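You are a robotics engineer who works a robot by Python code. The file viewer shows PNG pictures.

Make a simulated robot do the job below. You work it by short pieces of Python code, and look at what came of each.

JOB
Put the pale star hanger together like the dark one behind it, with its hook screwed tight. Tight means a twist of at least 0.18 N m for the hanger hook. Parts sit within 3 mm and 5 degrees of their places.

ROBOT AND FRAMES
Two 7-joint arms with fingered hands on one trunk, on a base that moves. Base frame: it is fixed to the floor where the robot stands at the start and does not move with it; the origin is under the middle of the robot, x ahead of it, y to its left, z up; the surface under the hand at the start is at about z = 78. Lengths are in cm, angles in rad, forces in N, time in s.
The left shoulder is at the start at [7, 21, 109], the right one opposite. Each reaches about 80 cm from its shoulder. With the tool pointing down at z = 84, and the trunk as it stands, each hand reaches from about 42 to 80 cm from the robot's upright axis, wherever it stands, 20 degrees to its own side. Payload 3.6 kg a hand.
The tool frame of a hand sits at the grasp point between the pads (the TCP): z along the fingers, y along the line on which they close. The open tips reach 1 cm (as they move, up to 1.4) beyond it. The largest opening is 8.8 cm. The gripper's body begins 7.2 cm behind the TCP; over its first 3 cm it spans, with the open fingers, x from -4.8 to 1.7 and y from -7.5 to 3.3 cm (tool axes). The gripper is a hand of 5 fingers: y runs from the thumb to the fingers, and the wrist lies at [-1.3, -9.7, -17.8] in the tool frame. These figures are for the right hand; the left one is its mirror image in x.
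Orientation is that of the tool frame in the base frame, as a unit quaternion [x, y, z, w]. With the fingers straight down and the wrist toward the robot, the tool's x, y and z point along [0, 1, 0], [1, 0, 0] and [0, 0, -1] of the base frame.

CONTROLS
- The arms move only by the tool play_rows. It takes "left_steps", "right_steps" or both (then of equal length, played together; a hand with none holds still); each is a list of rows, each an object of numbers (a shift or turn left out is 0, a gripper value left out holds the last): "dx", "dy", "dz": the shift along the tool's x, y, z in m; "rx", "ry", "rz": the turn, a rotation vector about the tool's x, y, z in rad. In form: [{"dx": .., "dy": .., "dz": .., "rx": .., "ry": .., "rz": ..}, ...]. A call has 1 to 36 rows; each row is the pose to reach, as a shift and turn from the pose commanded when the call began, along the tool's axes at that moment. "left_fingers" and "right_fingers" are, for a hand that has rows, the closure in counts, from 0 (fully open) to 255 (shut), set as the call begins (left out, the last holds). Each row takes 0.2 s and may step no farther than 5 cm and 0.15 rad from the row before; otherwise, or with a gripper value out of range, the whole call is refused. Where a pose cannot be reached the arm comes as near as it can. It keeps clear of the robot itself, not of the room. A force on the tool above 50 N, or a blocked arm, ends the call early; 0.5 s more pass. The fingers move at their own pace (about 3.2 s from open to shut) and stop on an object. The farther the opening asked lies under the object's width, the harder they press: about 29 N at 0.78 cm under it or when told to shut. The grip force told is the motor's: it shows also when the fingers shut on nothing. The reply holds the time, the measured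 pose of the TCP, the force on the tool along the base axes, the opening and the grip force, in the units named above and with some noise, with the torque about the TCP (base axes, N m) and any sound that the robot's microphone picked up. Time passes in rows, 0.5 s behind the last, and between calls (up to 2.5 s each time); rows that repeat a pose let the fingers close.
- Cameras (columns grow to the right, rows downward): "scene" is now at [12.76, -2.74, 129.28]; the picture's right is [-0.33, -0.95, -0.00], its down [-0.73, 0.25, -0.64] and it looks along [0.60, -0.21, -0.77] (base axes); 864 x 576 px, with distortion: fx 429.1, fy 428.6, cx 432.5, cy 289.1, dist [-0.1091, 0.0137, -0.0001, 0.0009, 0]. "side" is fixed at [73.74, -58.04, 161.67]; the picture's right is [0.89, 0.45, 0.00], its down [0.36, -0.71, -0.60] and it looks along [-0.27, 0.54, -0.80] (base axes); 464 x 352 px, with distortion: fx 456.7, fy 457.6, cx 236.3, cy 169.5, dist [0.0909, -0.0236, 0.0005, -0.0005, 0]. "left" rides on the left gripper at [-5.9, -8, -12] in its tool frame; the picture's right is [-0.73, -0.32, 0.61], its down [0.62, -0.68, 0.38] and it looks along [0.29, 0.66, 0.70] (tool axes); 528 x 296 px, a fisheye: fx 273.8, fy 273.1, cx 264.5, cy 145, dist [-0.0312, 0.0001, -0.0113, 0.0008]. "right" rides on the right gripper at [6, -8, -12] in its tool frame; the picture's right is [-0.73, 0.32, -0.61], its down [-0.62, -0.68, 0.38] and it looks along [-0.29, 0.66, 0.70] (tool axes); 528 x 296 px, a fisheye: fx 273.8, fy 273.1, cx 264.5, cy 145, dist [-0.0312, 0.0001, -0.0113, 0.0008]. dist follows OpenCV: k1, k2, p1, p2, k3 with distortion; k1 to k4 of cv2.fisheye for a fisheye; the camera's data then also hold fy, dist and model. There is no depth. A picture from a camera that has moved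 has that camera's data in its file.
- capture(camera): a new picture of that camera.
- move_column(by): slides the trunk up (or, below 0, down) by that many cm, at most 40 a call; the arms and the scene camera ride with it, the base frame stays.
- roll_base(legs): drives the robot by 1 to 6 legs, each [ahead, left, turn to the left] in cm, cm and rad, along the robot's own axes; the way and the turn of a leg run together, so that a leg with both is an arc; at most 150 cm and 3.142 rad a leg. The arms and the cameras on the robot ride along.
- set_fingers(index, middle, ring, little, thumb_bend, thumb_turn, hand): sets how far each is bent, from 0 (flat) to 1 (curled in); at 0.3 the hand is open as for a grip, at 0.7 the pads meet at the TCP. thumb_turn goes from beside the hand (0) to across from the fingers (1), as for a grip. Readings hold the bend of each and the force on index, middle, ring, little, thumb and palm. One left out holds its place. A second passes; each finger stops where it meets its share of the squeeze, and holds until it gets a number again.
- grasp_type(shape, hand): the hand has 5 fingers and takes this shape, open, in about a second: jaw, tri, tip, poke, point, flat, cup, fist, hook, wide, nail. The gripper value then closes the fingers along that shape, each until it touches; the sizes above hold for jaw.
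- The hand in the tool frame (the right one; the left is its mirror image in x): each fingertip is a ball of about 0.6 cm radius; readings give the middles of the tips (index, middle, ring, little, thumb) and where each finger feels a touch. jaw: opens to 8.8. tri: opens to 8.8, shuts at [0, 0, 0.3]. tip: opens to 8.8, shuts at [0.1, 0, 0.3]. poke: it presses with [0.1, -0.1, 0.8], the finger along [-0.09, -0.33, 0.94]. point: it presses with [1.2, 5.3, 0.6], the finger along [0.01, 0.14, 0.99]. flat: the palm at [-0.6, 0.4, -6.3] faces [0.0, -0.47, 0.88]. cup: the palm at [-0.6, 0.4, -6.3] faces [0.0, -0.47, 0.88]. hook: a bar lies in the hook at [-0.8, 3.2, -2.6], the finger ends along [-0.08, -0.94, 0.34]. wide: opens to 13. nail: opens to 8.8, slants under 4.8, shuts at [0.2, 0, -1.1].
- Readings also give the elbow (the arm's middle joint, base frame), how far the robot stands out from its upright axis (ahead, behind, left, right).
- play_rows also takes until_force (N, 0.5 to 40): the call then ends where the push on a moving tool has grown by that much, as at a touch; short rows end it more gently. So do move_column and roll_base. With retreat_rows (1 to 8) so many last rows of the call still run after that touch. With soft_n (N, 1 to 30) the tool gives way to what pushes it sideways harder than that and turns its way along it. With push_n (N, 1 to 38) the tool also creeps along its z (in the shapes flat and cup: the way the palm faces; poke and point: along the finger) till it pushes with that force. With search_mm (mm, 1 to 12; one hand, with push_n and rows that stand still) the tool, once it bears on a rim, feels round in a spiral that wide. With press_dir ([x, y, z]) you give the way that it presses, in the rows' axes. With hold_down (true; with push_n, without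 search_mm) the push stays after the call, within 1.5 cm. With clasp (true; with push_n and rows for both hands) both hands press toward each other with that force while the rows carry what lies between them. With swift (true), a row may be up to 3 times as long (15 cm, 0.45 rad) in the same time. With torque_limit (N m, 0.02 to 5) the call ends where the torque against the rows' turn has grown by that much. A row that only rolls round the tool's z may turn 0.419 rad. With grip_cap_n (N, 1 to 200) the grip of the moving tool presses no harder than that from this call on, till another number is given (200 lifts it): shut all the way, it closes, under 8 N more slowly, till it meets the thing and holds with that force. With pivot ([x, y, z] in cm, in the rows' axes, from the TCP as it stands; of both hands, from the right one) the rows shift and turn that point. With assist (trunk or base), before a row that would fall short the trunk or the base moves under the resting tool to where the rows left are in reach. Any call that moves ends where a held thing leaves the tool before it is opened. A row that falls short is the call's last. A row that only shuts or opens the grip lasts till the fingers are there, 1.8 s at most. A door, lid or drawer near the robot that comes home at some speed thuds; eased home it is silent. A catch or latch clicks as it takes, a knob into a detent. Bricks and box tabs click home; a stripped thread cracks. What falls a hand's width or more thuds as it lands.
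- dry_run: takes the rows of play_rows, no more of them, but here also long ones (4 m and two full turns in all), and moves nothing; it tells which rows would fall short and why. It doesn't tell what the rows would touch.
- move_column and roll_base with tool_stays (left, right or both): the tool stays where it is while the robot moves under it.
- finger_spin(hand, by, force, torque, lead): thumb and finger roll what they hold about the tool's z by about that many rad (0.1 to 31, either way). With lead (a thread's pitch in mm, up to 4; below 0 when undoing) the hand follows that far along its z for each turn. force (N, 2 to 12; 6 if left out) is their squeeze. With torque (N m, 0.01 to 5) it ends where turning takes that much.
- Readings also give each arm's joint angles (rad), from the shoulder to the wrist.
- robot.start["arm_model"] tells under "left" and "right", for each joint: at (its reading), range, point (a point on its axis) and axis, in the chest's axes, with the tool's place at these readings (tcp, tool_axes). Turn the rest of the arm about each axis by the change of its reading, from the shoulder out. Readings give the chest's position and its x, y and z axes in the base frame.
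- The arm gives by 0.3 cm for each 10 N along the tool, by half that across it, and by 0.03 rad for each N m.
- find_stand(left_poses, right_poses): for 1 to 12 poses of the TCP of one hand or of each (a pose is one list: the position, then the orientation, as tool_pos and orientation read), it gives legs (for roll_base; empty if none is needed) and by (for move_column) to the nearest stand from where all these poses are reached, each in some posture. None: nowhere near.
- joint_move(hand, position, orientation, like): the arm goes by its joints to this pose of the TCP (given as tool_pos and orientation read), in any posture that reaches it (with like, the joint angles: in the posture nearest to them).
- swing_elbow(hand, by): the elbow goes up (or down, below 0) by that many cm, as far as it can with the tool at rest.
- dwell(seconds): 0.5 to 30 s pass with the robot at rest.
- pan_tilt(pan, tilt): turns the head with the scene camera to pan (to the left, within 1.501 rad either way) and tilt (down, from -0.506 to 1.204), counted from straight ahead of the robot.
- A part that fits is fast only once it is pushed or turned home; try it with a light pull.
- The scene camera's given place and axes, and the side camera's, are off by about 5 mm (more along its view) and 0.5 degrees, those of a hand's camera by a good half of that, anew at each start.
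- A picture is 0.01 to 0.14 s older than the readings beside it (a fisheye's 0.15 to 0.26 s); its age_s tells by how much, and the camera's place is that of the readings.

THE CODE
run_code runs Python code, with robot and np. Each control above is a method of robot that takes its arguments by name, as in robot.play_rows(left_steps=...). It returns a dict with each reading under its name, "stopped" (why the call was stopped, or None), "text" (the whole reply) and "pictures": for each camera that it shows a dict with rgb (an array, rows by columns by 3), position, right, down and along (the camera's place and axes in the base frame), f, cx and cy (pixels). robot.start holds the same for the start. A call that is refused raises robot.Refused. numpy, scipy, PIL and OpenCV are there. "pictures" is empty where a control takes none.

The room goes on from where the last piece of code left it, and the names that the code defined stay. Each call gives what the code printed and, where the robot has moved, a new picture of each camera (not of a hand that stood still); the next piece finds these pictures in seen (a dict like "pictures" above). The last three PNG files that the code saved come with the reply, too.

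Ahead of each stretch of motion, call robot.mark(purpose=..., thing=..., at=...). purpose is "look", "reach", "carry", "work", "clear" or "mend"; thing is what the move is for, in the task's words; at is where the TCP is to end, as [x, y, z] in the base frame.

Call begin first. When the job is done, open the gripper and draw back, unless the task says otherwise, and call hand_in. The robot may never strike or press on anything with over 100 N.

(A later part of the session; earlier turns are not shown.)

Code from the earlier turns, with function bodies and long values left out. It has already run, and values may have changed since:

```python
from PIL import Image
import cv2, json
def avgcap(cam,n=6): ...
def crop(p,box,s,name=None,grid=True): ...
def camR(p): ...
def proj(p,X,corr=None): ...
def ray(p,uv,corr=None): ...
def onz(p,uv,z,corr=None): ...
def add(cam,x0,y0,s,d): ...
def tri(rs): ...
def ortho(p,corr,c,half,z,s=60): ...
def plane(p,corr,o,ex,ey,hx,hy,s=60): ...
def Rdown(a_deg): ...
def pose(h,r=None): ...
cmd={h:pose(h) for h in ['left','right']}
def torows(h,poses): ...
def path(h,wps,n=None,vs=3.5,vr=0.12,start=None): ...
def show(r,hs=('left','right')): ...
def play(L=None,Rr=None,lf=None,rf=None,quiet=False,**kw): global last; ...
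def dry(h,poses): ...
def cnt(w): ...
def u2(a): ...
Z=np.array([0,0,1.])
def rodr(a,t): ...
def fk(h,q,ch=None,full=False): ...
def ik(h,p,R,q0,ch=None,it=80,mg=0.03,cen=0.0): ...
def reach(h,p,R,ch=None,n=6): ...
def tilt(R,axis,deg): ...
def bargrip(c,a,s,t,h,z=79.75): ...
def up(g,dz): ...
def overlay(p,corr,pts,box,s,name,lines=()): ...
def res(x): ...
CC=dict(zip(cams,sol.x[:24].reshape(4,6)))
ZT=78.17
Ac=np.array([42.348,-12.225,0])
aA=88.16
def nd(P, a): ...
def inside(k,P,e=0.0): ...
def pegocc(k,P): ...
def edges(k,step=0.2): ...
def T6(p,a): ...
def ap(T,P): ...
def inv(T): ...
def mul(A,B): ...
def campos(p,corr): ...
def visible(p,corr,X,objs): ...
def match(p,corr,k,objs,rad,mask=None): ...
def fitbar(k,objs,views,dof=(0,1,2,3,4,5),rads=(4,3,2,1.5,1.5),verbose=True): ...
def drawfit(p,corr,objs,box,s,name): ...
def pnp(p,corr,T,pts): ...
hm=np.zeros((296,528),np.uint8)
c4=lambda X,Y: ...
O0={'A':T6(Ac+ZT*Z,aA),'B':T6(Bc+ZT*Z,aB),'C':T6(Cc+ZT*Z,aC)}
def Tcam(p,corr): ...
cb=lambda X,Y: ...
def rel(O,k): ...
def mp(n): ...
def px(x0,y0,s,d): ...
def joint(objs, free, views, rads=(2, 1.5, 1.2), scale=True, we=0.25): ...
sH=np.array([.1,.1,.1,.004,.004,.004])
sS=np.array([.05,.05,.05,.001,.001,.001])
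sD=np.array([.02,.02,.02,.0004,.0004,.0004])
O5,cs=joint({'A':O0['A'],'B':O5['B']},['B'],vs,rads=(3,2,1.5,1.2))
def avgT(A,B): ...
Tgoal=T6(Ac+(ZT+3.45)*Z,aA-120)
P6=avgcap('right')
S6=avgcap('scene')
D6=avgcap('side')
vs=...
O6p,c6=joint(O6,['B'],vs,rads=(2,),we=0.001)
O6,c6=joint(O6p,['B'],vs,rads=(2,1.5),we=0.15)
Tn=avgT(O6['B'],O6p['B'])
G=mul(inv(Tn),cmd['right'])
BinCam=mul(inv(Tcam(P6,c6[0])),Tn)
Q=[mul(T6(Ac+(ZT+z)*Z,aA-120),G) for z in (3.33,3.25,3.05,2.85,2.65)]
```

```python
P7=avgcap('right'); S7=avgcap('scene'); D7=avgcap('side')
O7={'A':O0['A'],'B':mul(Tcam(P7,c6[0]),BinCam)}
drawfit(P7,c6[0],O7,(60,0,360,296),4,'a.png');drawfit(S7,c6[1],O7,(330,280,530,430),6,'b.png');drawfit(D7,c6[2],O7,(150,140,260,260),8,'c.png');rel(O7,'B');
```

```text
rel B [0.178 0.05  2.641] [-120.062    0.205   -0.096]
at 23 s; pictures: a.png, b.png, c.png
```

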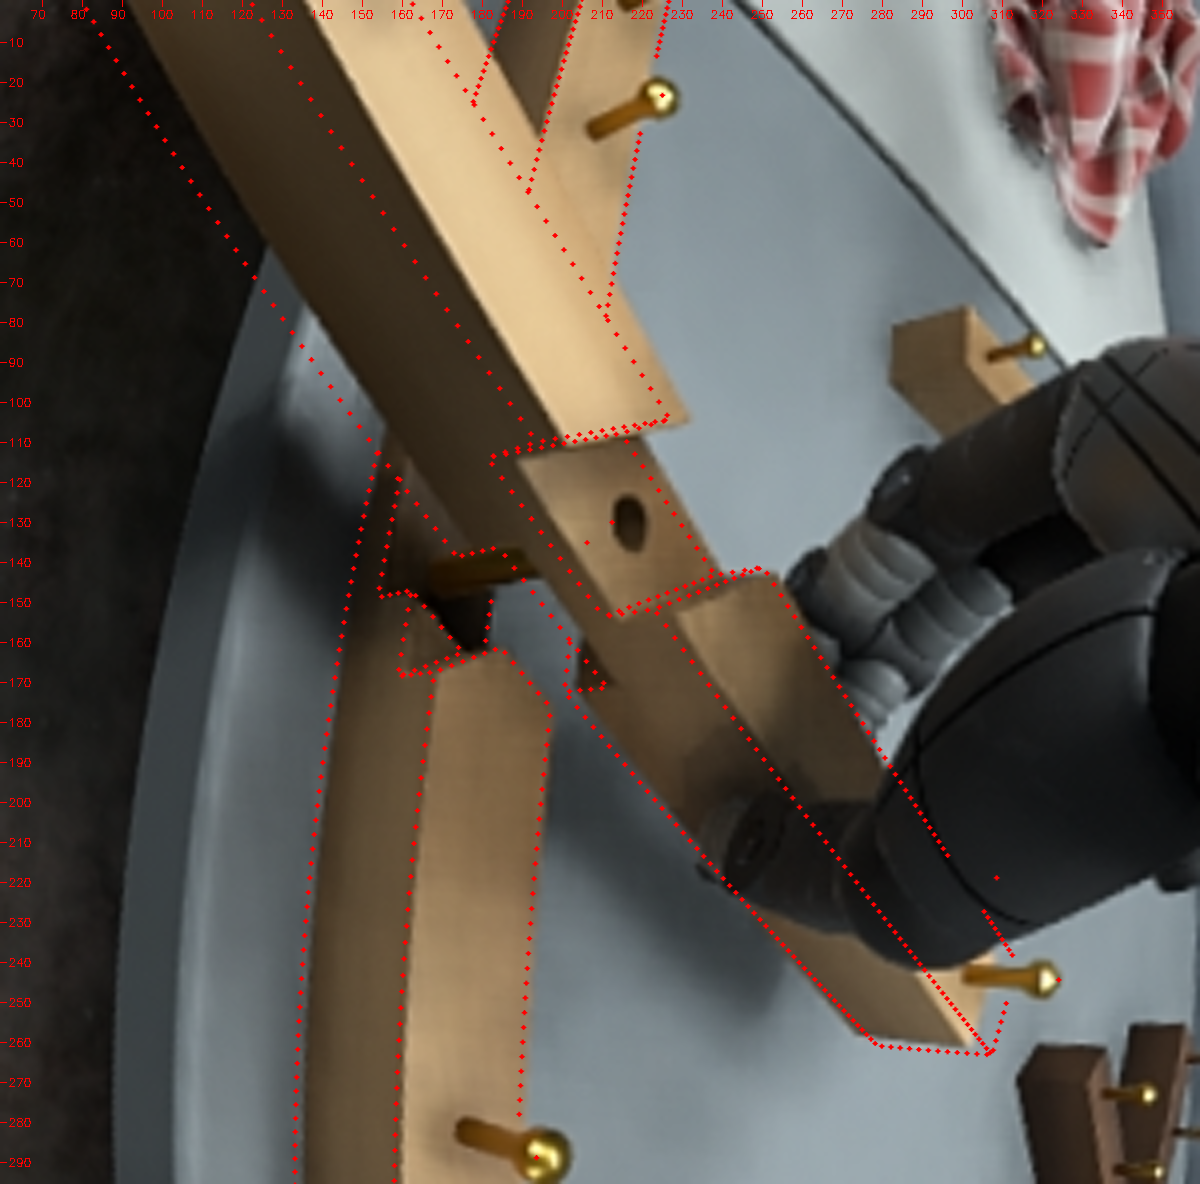

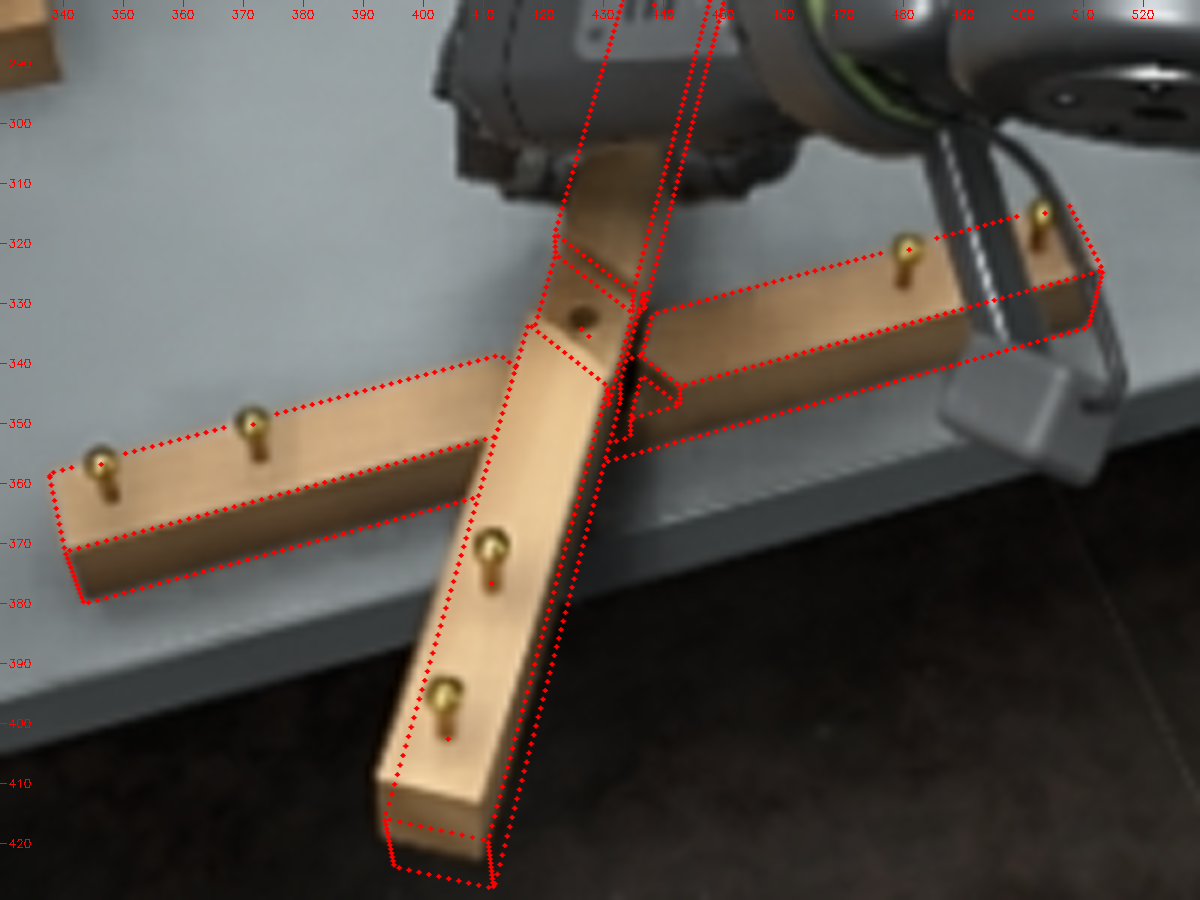

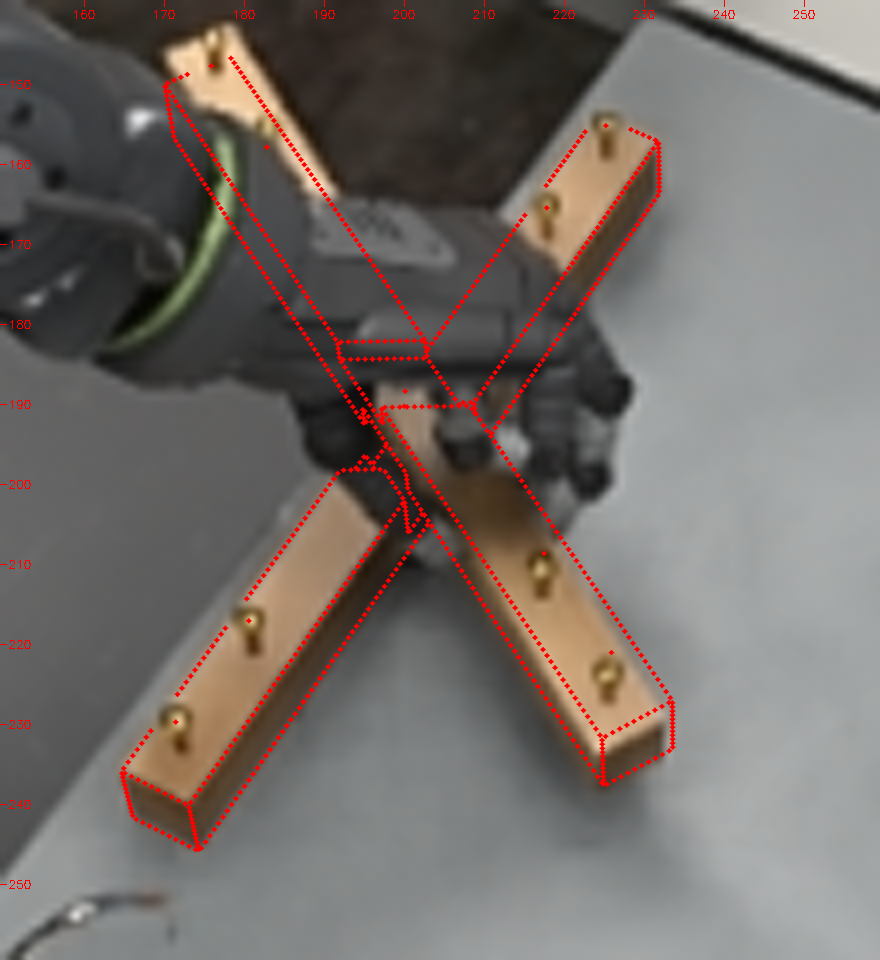

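```python
vs=[dict(p=P7,corr=c6[0],mask=hm,sig=sH,pts=px(60,0,4,dict(Bh=(629,523),B4=(1042,980),A2=(660,97),A3=(543,1157),C1=(1036,346),SW1=(1147,1094),SW2=(1157,1171)))),
    dict(p=S7,corr=CC['scene'],sig=sS,rad=1.5,pts=px(330,280,6,dict(A1=(101,465),A2=(252,424),A3=(907,249),A4=(1045,212),Bh=(583,319),B2=(491,546),B1=(445,693)))),
    dict(p=D7,corr=CC['side'],sig=sD,rad=1.2,pts=px(150,140,8,dict(A1=(606,126),A2=(546,207),A3=(248,621),A4=(176,720),B3=(540,566),B4=(607,674))))]
O7p,c7=joint(O7,['B'],vs,rads=(2,),we=0.001); rel(O7p,'B')
for v,c in zip(vs,c7): v['corr']=c
O7,c7=joint(O7p,['B'],vs,rads=(2,1.5),we=0.15); rel(O7,'B'); print(ap(O7['B'],[0,0,.8])-Ac,ap(O7p['B'],[0,0,.8])-Ac)
im=crop(P7,(150,100,250,180),12); im=(255*(im/255.)**0.55).astype(np.uint8); Image.fromarray(im).save('a.png')
```

```text
scale [-0. -0.]
dcorr [ 0.003  0.023 -0.045  0.    -0.001  0.01 ] {'Bh': [0.7, 0.0], 'B4': [-1.8, 0.2], 'A2': [-0.4, -0.1], 'A3': [0.0, -0.0], 'C1': [0.0, 0.0], 'SW1': [0.2, 0.1], 'SW2': [-0.1, -0.1]}
dcorr [ 0.007  0.011 -0.02   0.     0.     0.   ] {'A1': [-0.1, -0.3], 'A2': [0.0, -0.1], 'A3': [0.2, -0.0], 'A4': [-0.2, 0.0], 'Bh': [0.3, -0.0], 'B2': [-0.1, 0.1], 'B1': [0.0, 0.4]}
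dcorr [ 0.004 -0.006  0.     0.     0.    -0.   ] {'A1': [-0.1, -0.0], 'A2': [-0.0, 0.1], 'A3': [-0.0, -0.0], 'A4': [-0.1, 0.2], 'B3': [0.7, -0.2], 'B4': [0.7, -0.5]}
rel B [0.085 0.26  3.034] [-120.219    5.167   -2.774]
scale [ 0.002 -0.005]
dcorr [ 0.022  0.014 -0.036  0.    -0.001  0.001] {'Bh': [0.5, 0.2], 'B4': [-0.1, 1.4], 'A2': [-0.4, -0.0], 'A3': [0.1, -0.6], 'C1': [0.1, -0.0], 'SW1': [0.3, -0.1], 'SW2': [0.0, -0.3]}
dcorr [-0.001  0.019 -0.047  0.001 -0.    -0.   ] {'A1': [0.1, -0.3], 'A2': [0.2, -0.1], 'A3': [0.3, 0.0], 'A4': [-0.1, 0.1], 'Bh': [-0.2, -0.1], 'B2': [-0.0, 1.2], 'B1': [-0.1, 1.7]}
dcorr [ 0.002 -0.001 -0.001 -0.    -0.    -0.   ] {'A1': [-0.1, -0.0], 'A2': [-0.0, 0.1], 'A3': [0.0, -0.0], 'A4': [-0.1, 0.2], 'B3': [0.5, -0.0], 'B4': [0.4, -0.5]}
rel B [0.195 0.052 2.895] [-120.612    3.745    0.516]
[-0.005  0.162 81.863] [-0.175  0.088 81.999]
at 23 s; pictures: a.png
```

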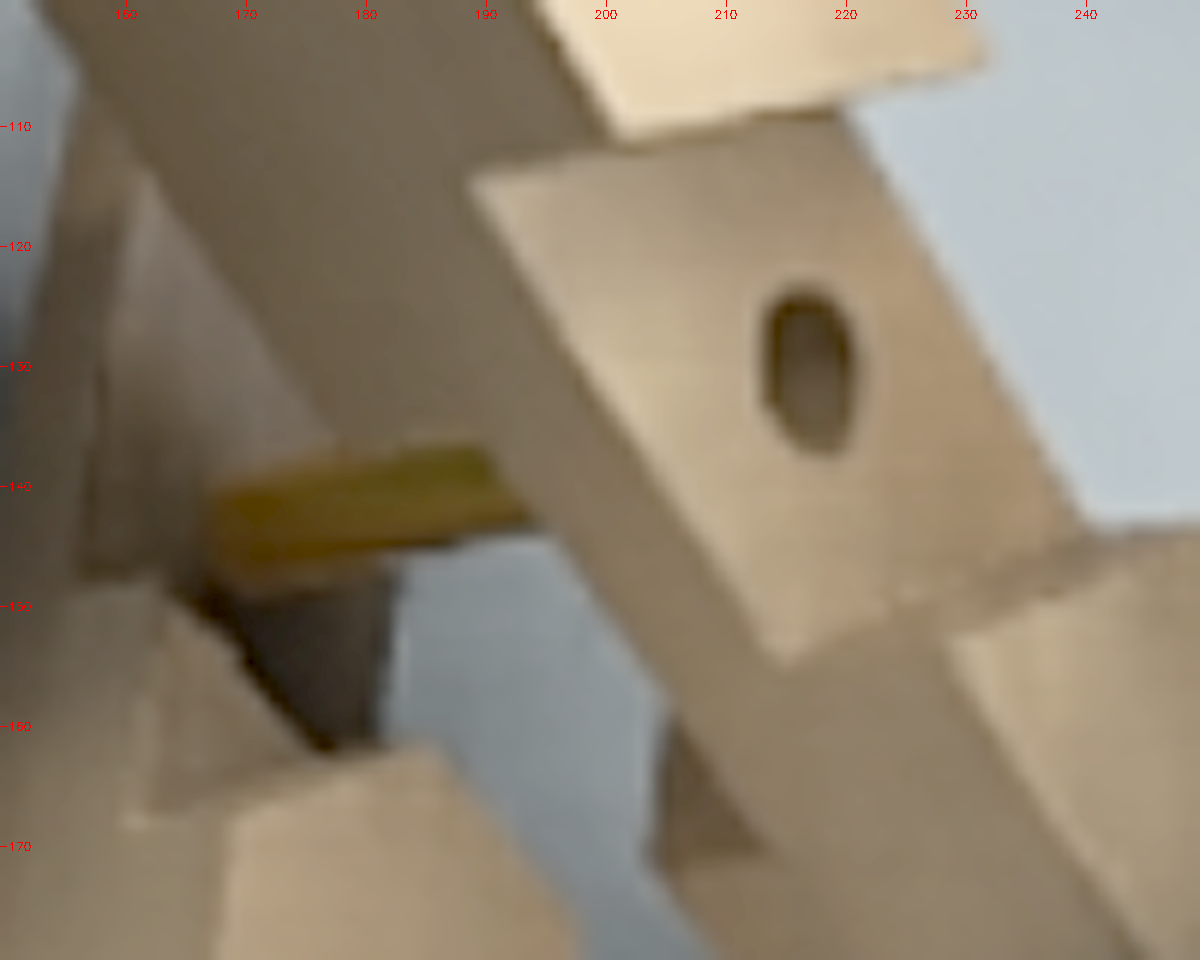

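```python
print(P7['age_s'],S7['age_s'],D7['age_s'])
last=robot.dwell(seconds=0.5); show(last,['right'])
P8=avgcap('right'); S8=avgcap('scene'); D8=avgcap('side'); print(P8['position'],P7['position'])
drawfit(P8,c7[0],O7p,(60,0,360,296),4,'a.png');drawfit(S8,c7[1],O7p,(330,280,530,430),6,'b.png');drawfit(D8,c7[2],O7p,(150,140,260,260),8,'c.png');
```

```text
0.178 0.035 0.034
t 23.4 stopped None
right [ 46.04 -14.5   82.2 ] yaw 58.87 z [ 0.323 -0.178 -0.929] F [-0.6, -0.6, -0.3] M [-0.04, 0.03, 0.0] w 1.45 g 20.2 ff [9.2, 9.5, 0.0, 0.0, 18.8, 0.1]
[ 33.38 -16.31  91.13] [ 33.39 -16.3   91.13]
at 23 s; pictures: scene, side, a.png, b.png, c.png
```

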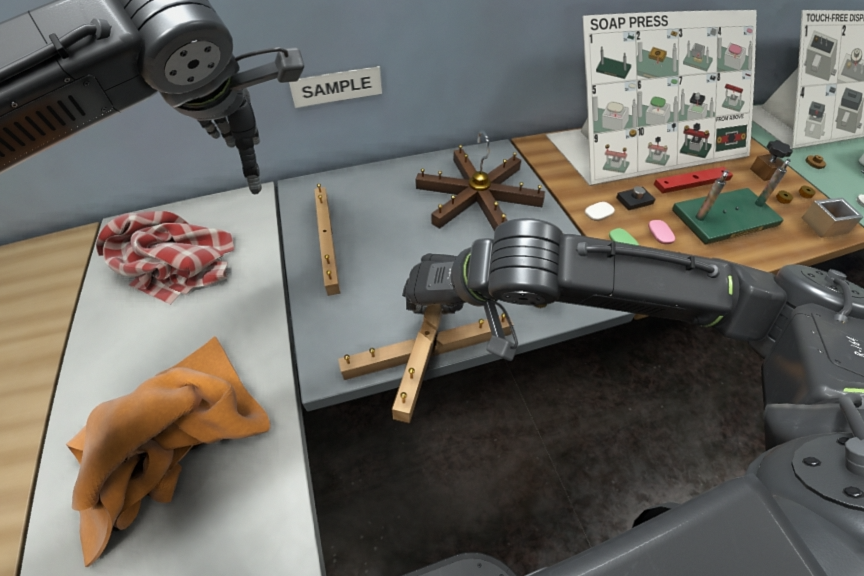

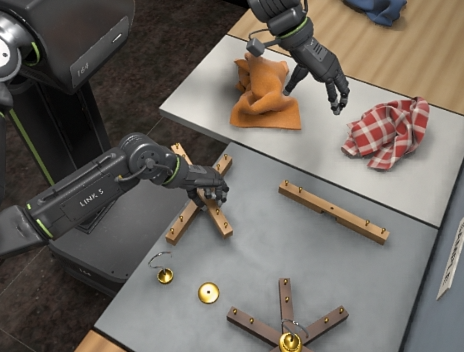

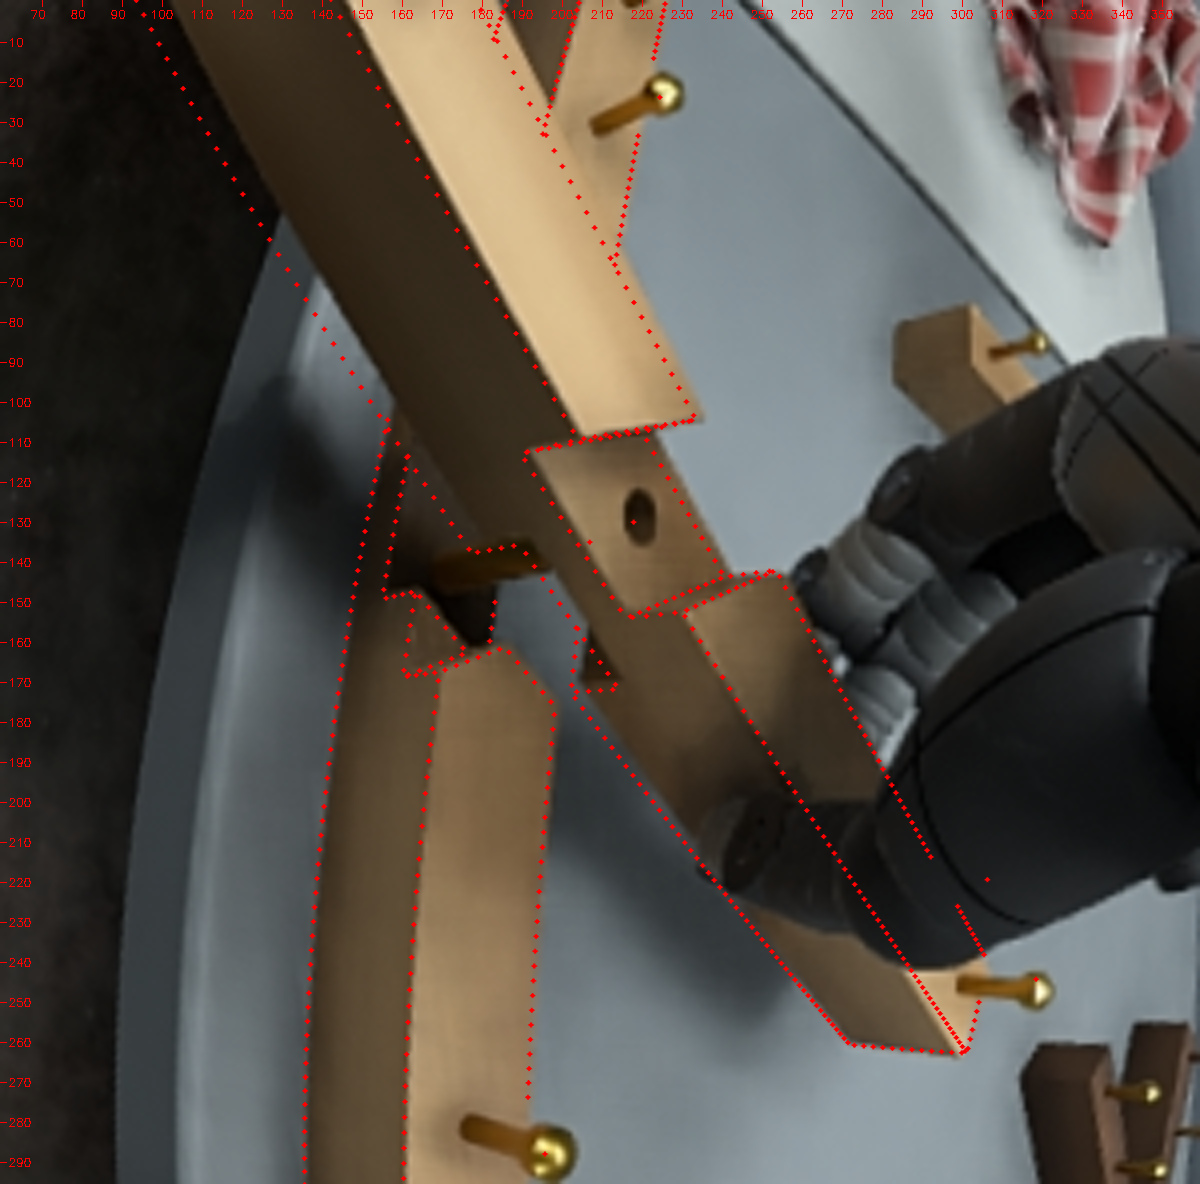

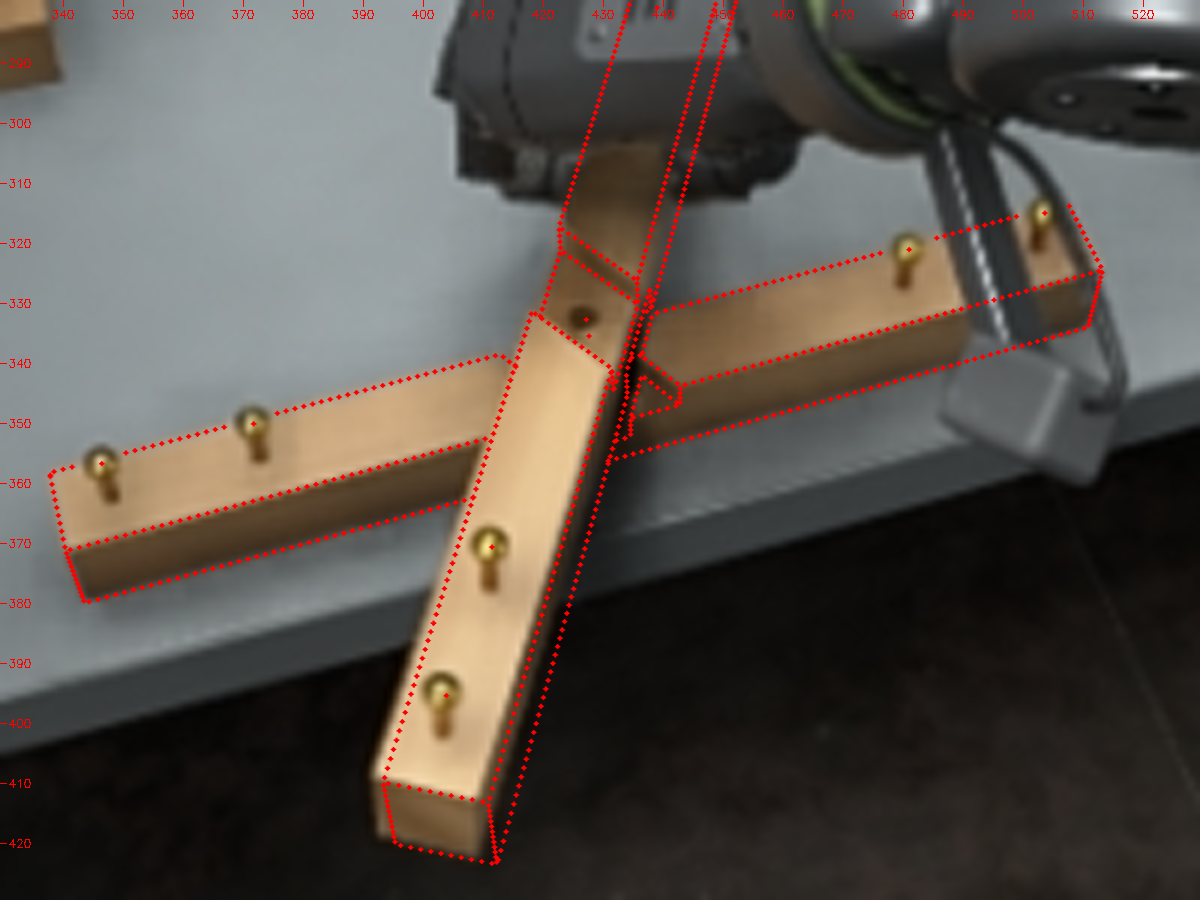

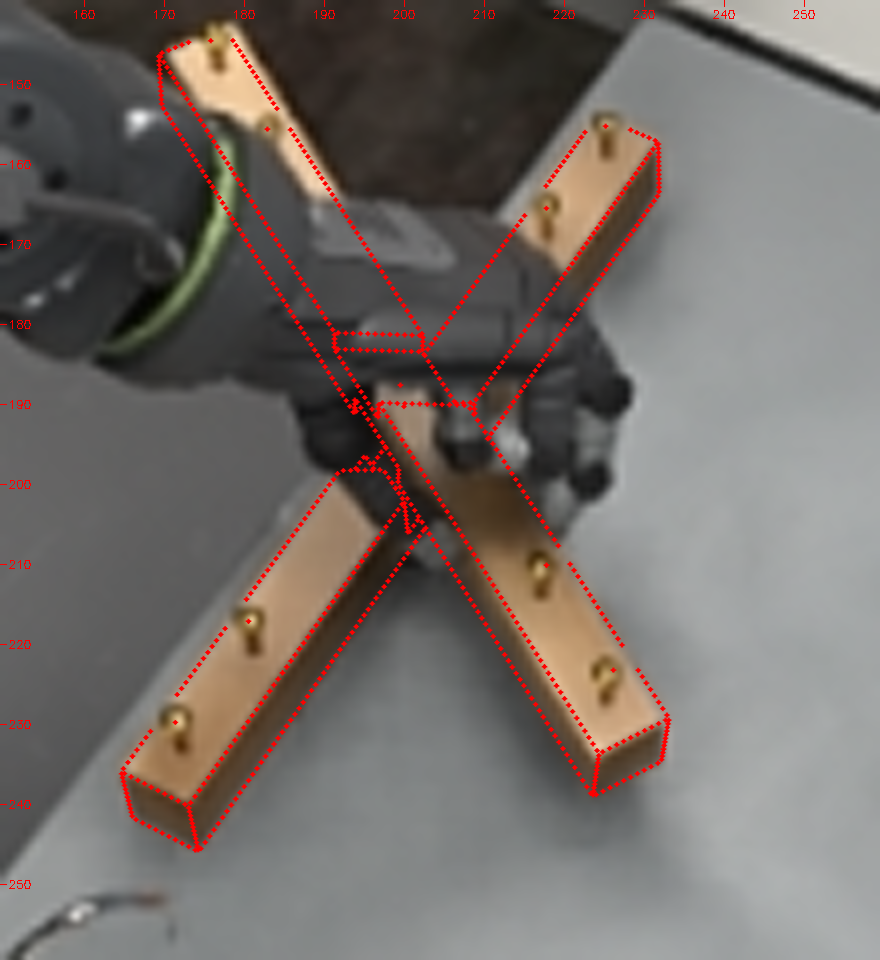

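```python
vs=[dict(p=P8,corr=c7[0],mask=hm,sig=sH,pts=px(60,0,4,dict(Bh=(640,517),B4=(1036,990),A2=(663,93),A3=(549,1153),C1=(1038,343),SW1=(1151,1092),SW2=(1160,1169)))),
    dict(p=S8,corr=CC['scene'],sig=sS,rad=1.5,pts=px(330,280,6,dict(A1=(101,465),A2=(252,424),A3=(907,249),A4=(1044,212),Bh=(583,318),B2=(489,545),B1=(442,691)))),
    dict(p=D8,corr=CC['side'],sig=sD,rad=1.2,pts=px(150,140,8,dict(A1=(606,126),A2=(546,207),A3=(248,621),A4=(176,720),B3=(540,566),B4=(606,674),B2=(270,127))))]
O8p,c8=joint(O7p,['B'],vs,rads=(2,),we=0.001); rel(O8p,'B')
for v,c in zip(vs,c8): v['corr']=c
O8,c8=joint(O8p,['B'],vs,rads=(2,1.5),we=0.15); rel(O8,'B'); print(ap(O8['B'],[0,0,.8])-Ac,ap(O8p['B'],[0,0,.8])-Ac); print(c8[0],CC['right'])
```

```text
scale [ 0. -0.]
dcorr [-0.079  0.046  0.048  0.     0.001  0.001] {'Bh': [0.1, 0.0], 'B4': [-0.0, -0.1], 'A2': [-0.1, -0.0], 'A3': [-0.0, 0.0], 'C1': [0.1, 0.2], 'SW1': [0.0, 0.0], 'SW2': [-0.0, -0.1]}
dcorr [ 0.003  0.002 -0.02   0.     0.     0.001] {'A1': [-0.1, -0.2], 'A2': [0.0, -0.0], 'A3': [0.2, 0.0], 'A4': [-0.0, 0.1], 'Bh': [0.1, -0.0], 'B2': [0.1, -0.0], 'B1': [-0.2, 0.3]}
dcorr [-0.001  0.001 -0.001  0.    -0.    -0.   ] {'A1': [-0.0, -0.2], 'A2': [0.1, -0.0], 'A3': [0.1, -0.2], 'A4': [-0.0, 0.1], 'B3': [0.0, 0.3], 'B4': [-0.1, 0.0], 'B2': [-0.1, 0.0]}
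rel B [0.184 0.181 3.038] [-121.11     5.311    0.239]
scale [-0.002 -0.018]
dcorr [-0.005  0.007 -0.005  0.     0.    -0.   ] {'Bh': [0.3, 0.0], 'B4': [-0.3, 0.1], 'A2': [-0.1, -0.0], 'A3': [-0.0, -0.1], 'C1': [0.1, 0.2], 'SW1': [-0.0, 0.0], 'SW2': [-0.1, -0.1]}
dcorr [-0.005 -0.004 -0.019  0.    -0.     0.   ] {'A1': [-0.0, -0.1], 'A2': [0.1, 0.1], 'A3': [0.2, 0.1], 'A4': [-0.0, 0.1], 'Bh': [-0.1, -0.0], 'B2': [0.2, -0.1], 'B1': [0.0, 0.2]}
dcorr [ 0.     0.002 -0.001 -0.    -0.    -0.   ] {'A1': [-0.0, -0.2], 'A2': [0.1, -0.1], 'A3': [0.1, -0.2], 'A4': [-0.0, 0.1], 'B3': [0.1, 0.4], 'B4': [0.0, 0.2], 'B2': [-0.0, 0.2]}
rel B [0.219 0.123 3.009] [-121.119    5.295    1.12 ]
[-0.062  0.17  81.975] [-0.115  0.146 82.005]
[ 0.144  0.22  -0.145 -0.006  0.001  0.007] [ 0.101  0.173 -0.273 -0.007  0.     0.006]
at 23 s; pictures: none, as the robot has not moved
```

```python
pr=pose('right')[0]; want=pr+[0.07,-0.165,0]
c0=cmd['right']; sh=np.array([0.07,-0.165,0])
r=play(Rr=[(c0[0]+0.3*Z+0.3*sh,c0[1]),(c0[0]+0.45*Z+sh,c0[1])]); print(pose('right')[0]-want)
e=want-pose('right')[0]; e[2]=0
c1=cmd['right']; k_=0.6
r=play(Rr=[(c1[0]+k_*e-dz*Z,c1[1]) for dz in (0.08,0.25,0.45,0.45)]); print(pose('right')[0]-want)
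P9=avgcap('right',3);drawfit(P9,c8[0],O8,(60,0,360,296),4,'a.png');
```

```text
t 24.3 stopped None
right [ 46.13 -14.68  82.78] yaw 58.84 z [ 0.327 -0.181 -0.928] F [-0.3, -0.4, -1.2] M [-0.05, 0.0, 0.0] w 1.45 g 19.9 ff [8.8, 9.9, 0.0, 0.0, 18.6, 0.1]
  > right joints allow a turn about the tool's z of: [0.698, -3.84]
[ 0.02  -0.015  0.58 ]
t 25.3 stopped None
right [ 46.06 -14.86  82.41] yaw 58.84 z [ 0.327 -0.181 -0.928] F [0.6, 0.5, -1.5] M [0.0, -0.04, 0.0] w 1.43 g 20.3 ff [8.5, 9.9, 0.1, 0.1, 18.4, 0.1]
  > right joints allow a turn about the tool's z of: [0.698, -3.84]
[-0.05  -0.195  0.21 ]
at 25 s; pictures: scene, side, a.png
```

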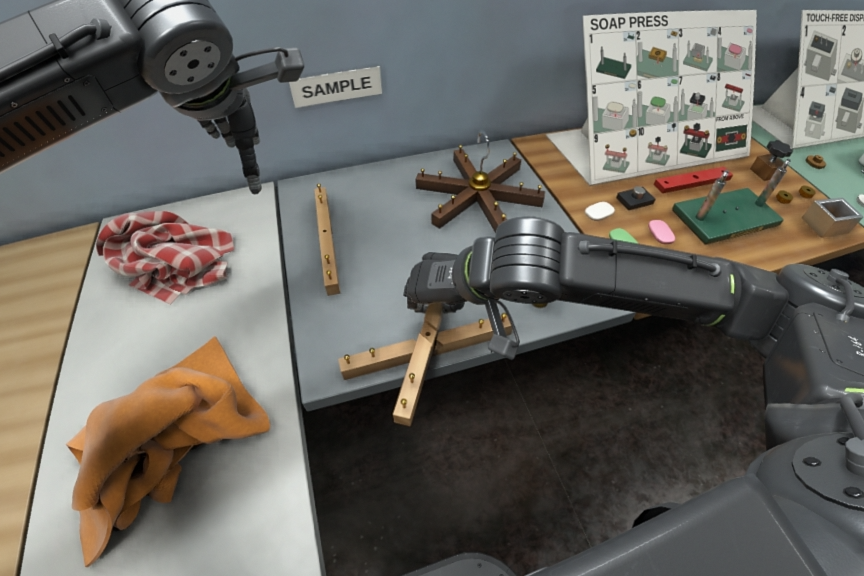

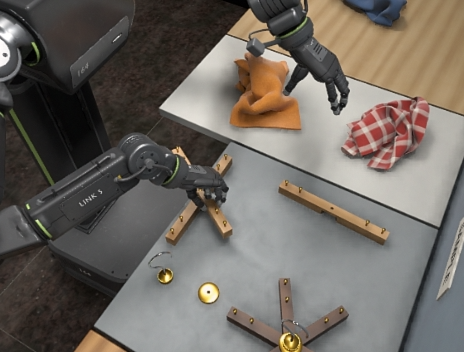

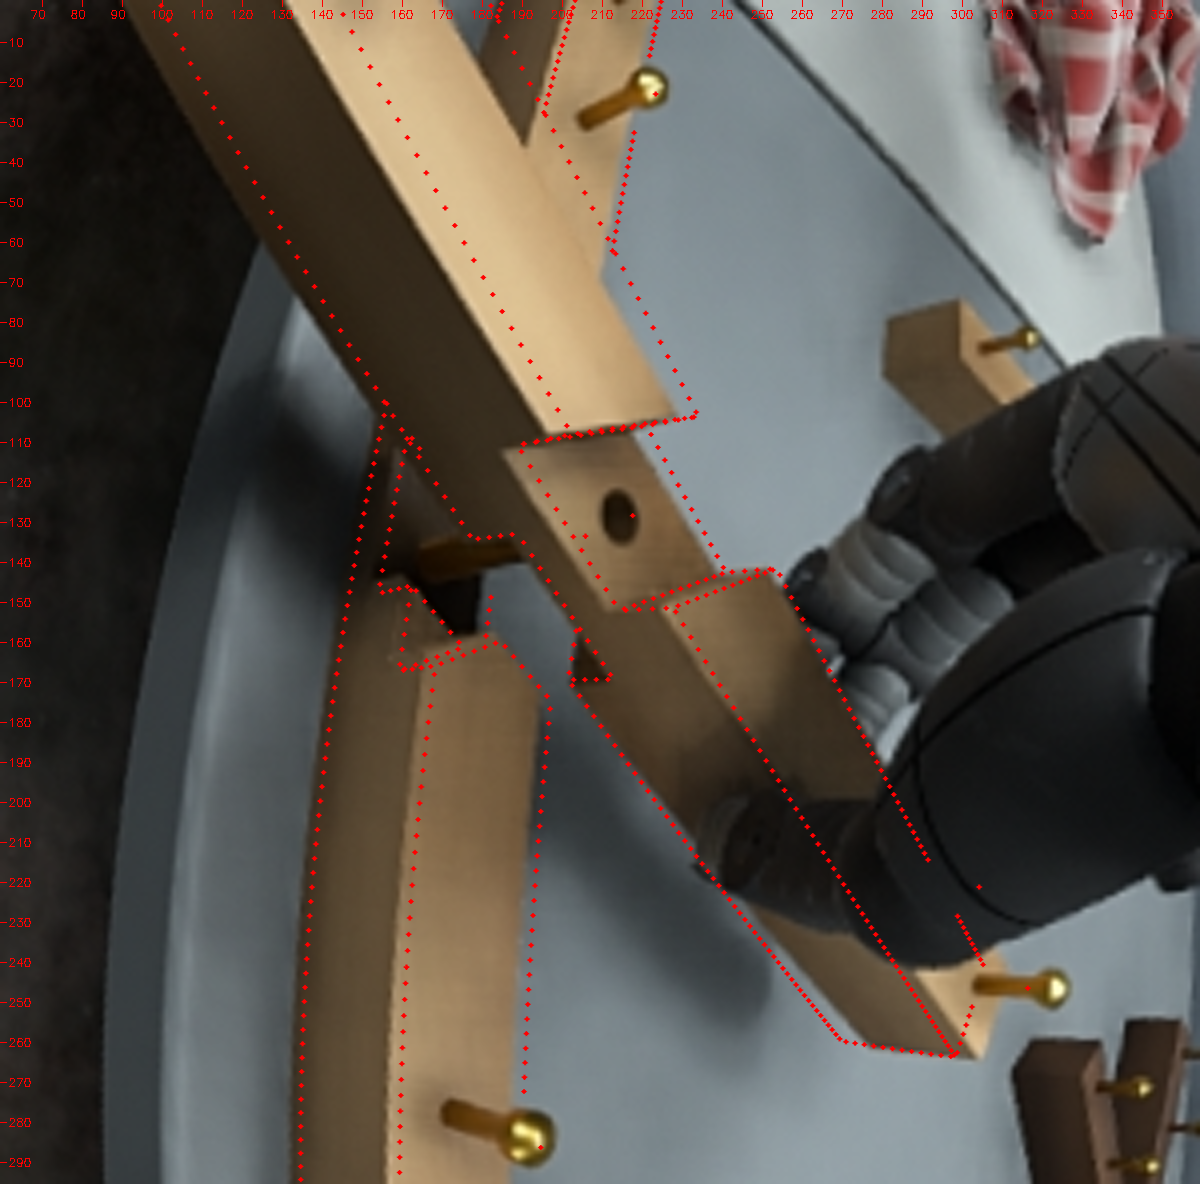

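```python
P9=avgcap('right'); S9=avgcap('scene'); D9=avgcap('side')
def track(pa,pb,pts,r,sr=12):
    out={}; s=4
    A=cv2.resize(pa['rgb'],None,fx=s,fy=s,interpolation=cv2.INTER_CUBIC).astype(np.float32); B=cv2.resize(pb['rgb'],None,fx=s,fy=s,interpolation=cv2.INTER_CUBIC).astype(np.float32)
    for k,uv in pts.items():
        rr=r[k] if isinstance(r,dict) else r
        c=tuple(map(float,(uv+.5)*s-.5)); n=int(rr*s)*2+1; T=cv2.getRectSubPix(A,(n,n),c); I=cv2.getRectSubPix(B,(n+2*sr*s,n+2*sr*s),c)
        m=np.zeros((n,n,3),np.float32); cv2.circle(m,(n//2,n//2),n//2,(1,1,1),-1)
        R_=cv2.matchTemplate(I,T,cv2.TM_SQDIFF,mask=m); _,_,l,_=cv2.minMaxLoc(R_); out[k]=uv+(np.array(l)-sr*s)/s
    return out
vs8=vs
vs=[dict(p=P9,corr=c8[0],mask=hm,sig=sH,pts=px(60,0,4,dict(Bh=(620,517),B4=(1052,988),A2=(648,88),A3=(527,1136),C1=(1028,338),SW1=(1142,1087),SW2=(1151,1164)))),
    dict(p=S9,corr=CC['scene'],sig=sS,rad=1.5,pts=track(S8,S9,vs8[1]['pts'],4,8)),
    dict(p=D9,corr=CC['side'],sig=sD,rad=1.2,pts=track(D8,D9,{k:v for k,v in vs8[2]['pts'].items() if k!='B2'},3,5))]
O9p,c9=joint(O8,['B'],vs,rads=(2,),we=0.001); rel(O9p,'B')
for v,c in zip(vs,c9): v['corr']=c
O9,c9=joint(O9p,['B'],vs,rads=(2,1.5),we=0.15); rel(O9,'B'); print(ap(O9['B'],[0,0,.8])-Ac,ap(O9p['B'],[0,0,.8])-Ac)
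print({k:vs[1]['pts'][k]-vs8[1]['pts'][k] for k in vs[1]['pts']})
crop(S9,(390,300,470,370),12,'a.png');
```

```text
scale [-0. -0.]
dcorr [ 0.162  0.081 -0.033 -0.002 -0.002 -0.002] {'Bh': [-3.0, -0.1], 'B4': [0.2, -0.0], 'A2': [-0.0, 0.0], 'A3': [0.1, 0.1], 'C1': [0.1, 0.1], 'SW1': [-0.1, 0.0], 'SW2': [-0.1, -0.1]}
dcorr [ 0.002 -0.023  0.011  0.    -0.    -0.   ] {'A1': [-0.1, 0.1], 'A2': [0.1, 0.3], 'A3': [0.4, 0.4], 'A4': [-5.6, -7.5], 'Bh': [-0.1, -0.1], 'B2': [0.2, -0.2], 'B1': [-0.1, -0.1]}
dcorr [-0.001  0.002 -0.001 -0.    -0.     0.   ] {'A1': [-0.0, -0.2], 'A2': [0.1, -0.1], 'A3': [0.1, -0.2], 'A4': [-0.0, 0.1], 'B3': [-0.1, 0.2], 'B4': [-0.0, 0.4]}
rel B [ 0.066 -0.007  2.783] [-121.525    0.431    1.431]
scale [-0.001 -0.014]
dcorr [-0.017 -0.009 -0.004 -0.     0.001 -0.001] {'Bh': [-1.1, -0.5], 'B4': [0.4, 0.0], 'A2': [0.2, -0.0], 'A3': [0.1, -0.0], 'C1': [0.1, 0.2], 'SW1': [-0.4, 0.0], 'SW2': [-0.4, -0.1]}
dcorr [ 0.002 -0.026  0.019 -0.001 -0.    -0.   ] {'A1': [-0.1, 0.1], 'A2': [0.1, 0.3], 'A3': [0.4, 0.4], 'A4': [-5.6, -7.5], 'Bh': [0.0, -0.6], 'B2': [0.4, -1.1], 'B1': [0.2, -1.1]}
dcorr [ 0.001 -0.001 -0.002  0.    -0.    -0.   ] {'A1': [-0.0, -0.2], 'A2': [0.1, -0.0], 'A3': [0.1, -0.1], 'A4': [-0.0, 0.1], 'B3': [-0.1, 0.2], 'B4': [0.0, 0.4]}
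rel B [0.065 0.022 2.92 ] [-121.393    1.056    1.492]
[-0.019  0.04  81.89 ] [ 0.004  0.046 81.753]
{'A1': array([0., 0.]), 'A2': array([0., 0.]), 'A3': array([0., 0.]), 'A4': array([5.75, 8.  ]), 'Bh': array([0.75, 1.  ]), 'B2': array([0.25, 5.25]), 'B1': array([0.25, 6.5 ])}
at 25 s; pictures: a.png
```

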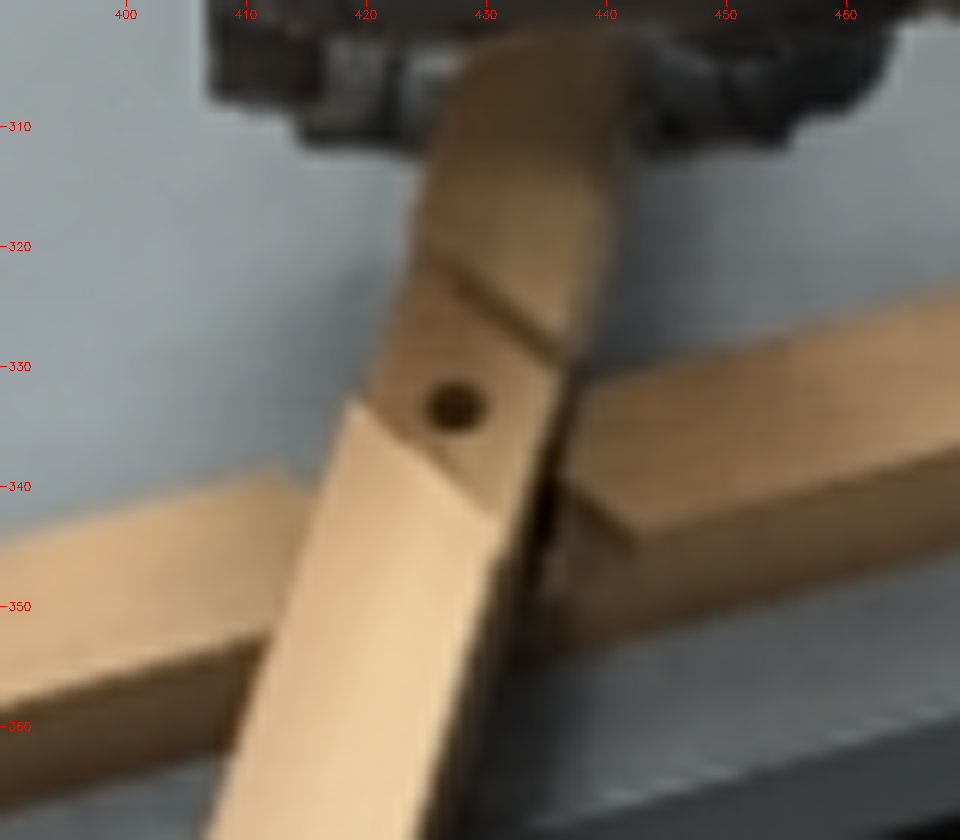

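```python
def pegz(Sref,uvref,Xref,guess_dz,r=4,sr=10):
    # height change of a peg that moves straight down, from the scene picture
    S_=robot.capture(camera='scene')['pictures']['scene']
    uv=track(Sref,S_,{'p':uvref},r,sr)['p']
    d=proj(Sref,Xref-Z,CC['scene'])[0]-proj(Sref,Xref,CC['scene'])[0]
    n=np.array([d[1],-d[0]])/np.linalg.norm(d)
    return -(uv-uvref)@d/(d@d),(uv-uvref)@n
XB1=ap(O9p['B'],mp('B1')); uB1=vs[1]['pts']['B1']; z9=pose('right')[0][2]
c1=(cmd['right'][0]+[0.0,0.05,0],cmd['right'][1])
for zs in [(0.15,0.4,0.65,0.85),(1.1,1.35,1.6),(1.85,2.1,2.35)]:
    r=play(Rr=[(c1[0]-dz*Z,c1[1]) for dz in zs],until_force=3)
    dzh=pose('right')[0][2]-z9; dzp,lat=pegz(S9,uB1,XB1,dzh,sr=14); print('hand',dzh,'peg',dzp,'lat px',lat,pose('right')[0]-want)
    if r['stopped'] or abs(dzp-dzh)>0.6: break
```

```text
t 26.6 stopped None
right [ 46.05 -14.4   81.38] yaw 58.88 z [ 0.325 -0.179 -0.929] F [0.5, -0.3, 0.0] M [-0.01, 0.0, -0.04] w 1.38 g 19.6 ff [8.7, 9.7, 0.0, 0.0, 18.2, 0.1]
  > right joints allow a turn about the tool's z of: [0.698, -3.84]
hand -1.0300000000000011 peg 1.8777185381893542 lat px 1.9824434671617581 [-0.06   0.265 -0.82 ]
at 27 s; pictures: scene, right, side
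```

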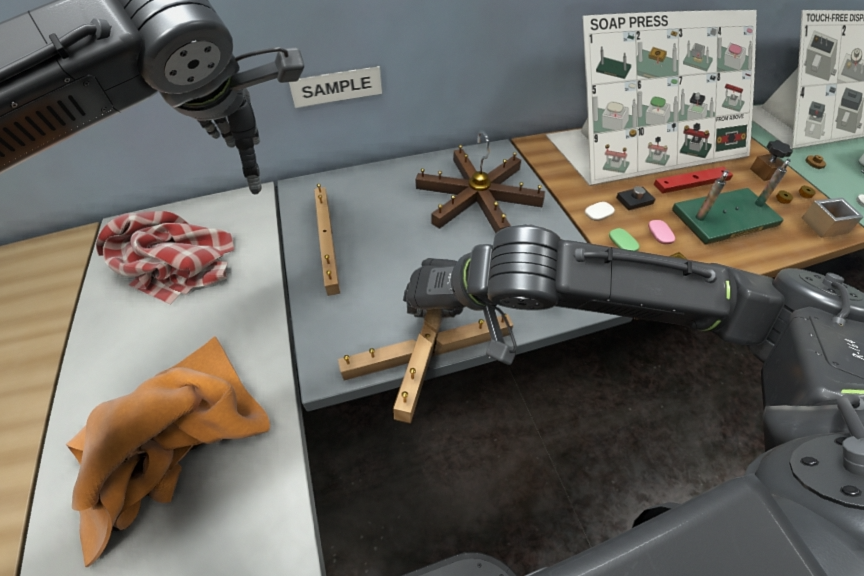

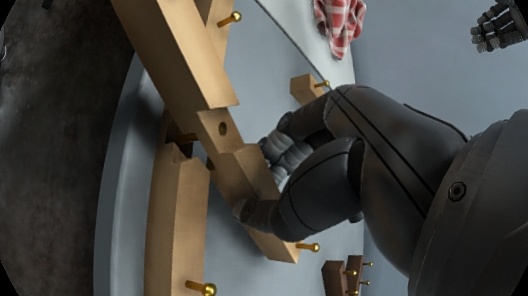

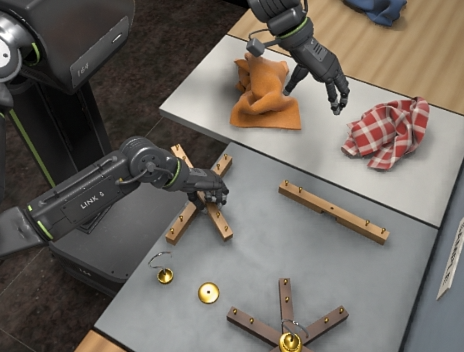

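```python
last=robot.dwell(seconds=0.5); show(last,['right']); print(cmd['right'][0])
Pa=avgcap('right'); Sa=avgcap('scene'); Da=avgcap('side')
drawfit(Pa,c8[0],{'A':O0['A']},(60,0,360,296),4,'a.png');drawfit(Sa,c8[1],{'A':O0['A']},(330,280,530,430),6,'b.png');drawfit(Da,c8[2],{'A':O0['A']},(150,140,260,260),8,'c.png');
```

```text
t 27.1 stopped None
right [ 46.05 -14.38  81.39] yaw 58.88 z [ 0.325 -0.179 -0.929] F [0.3, 0.9, 0.8] M [0.0, 0.0, -0.03] w 1.38 g 20.2 ff [8.6, 10.0, 0.0, 0.0, 18.5, 0.0]
[ 46.157 -14.648  81.423]
at 27 s; pictures: scene, side, a.png, b.png, c.png
```

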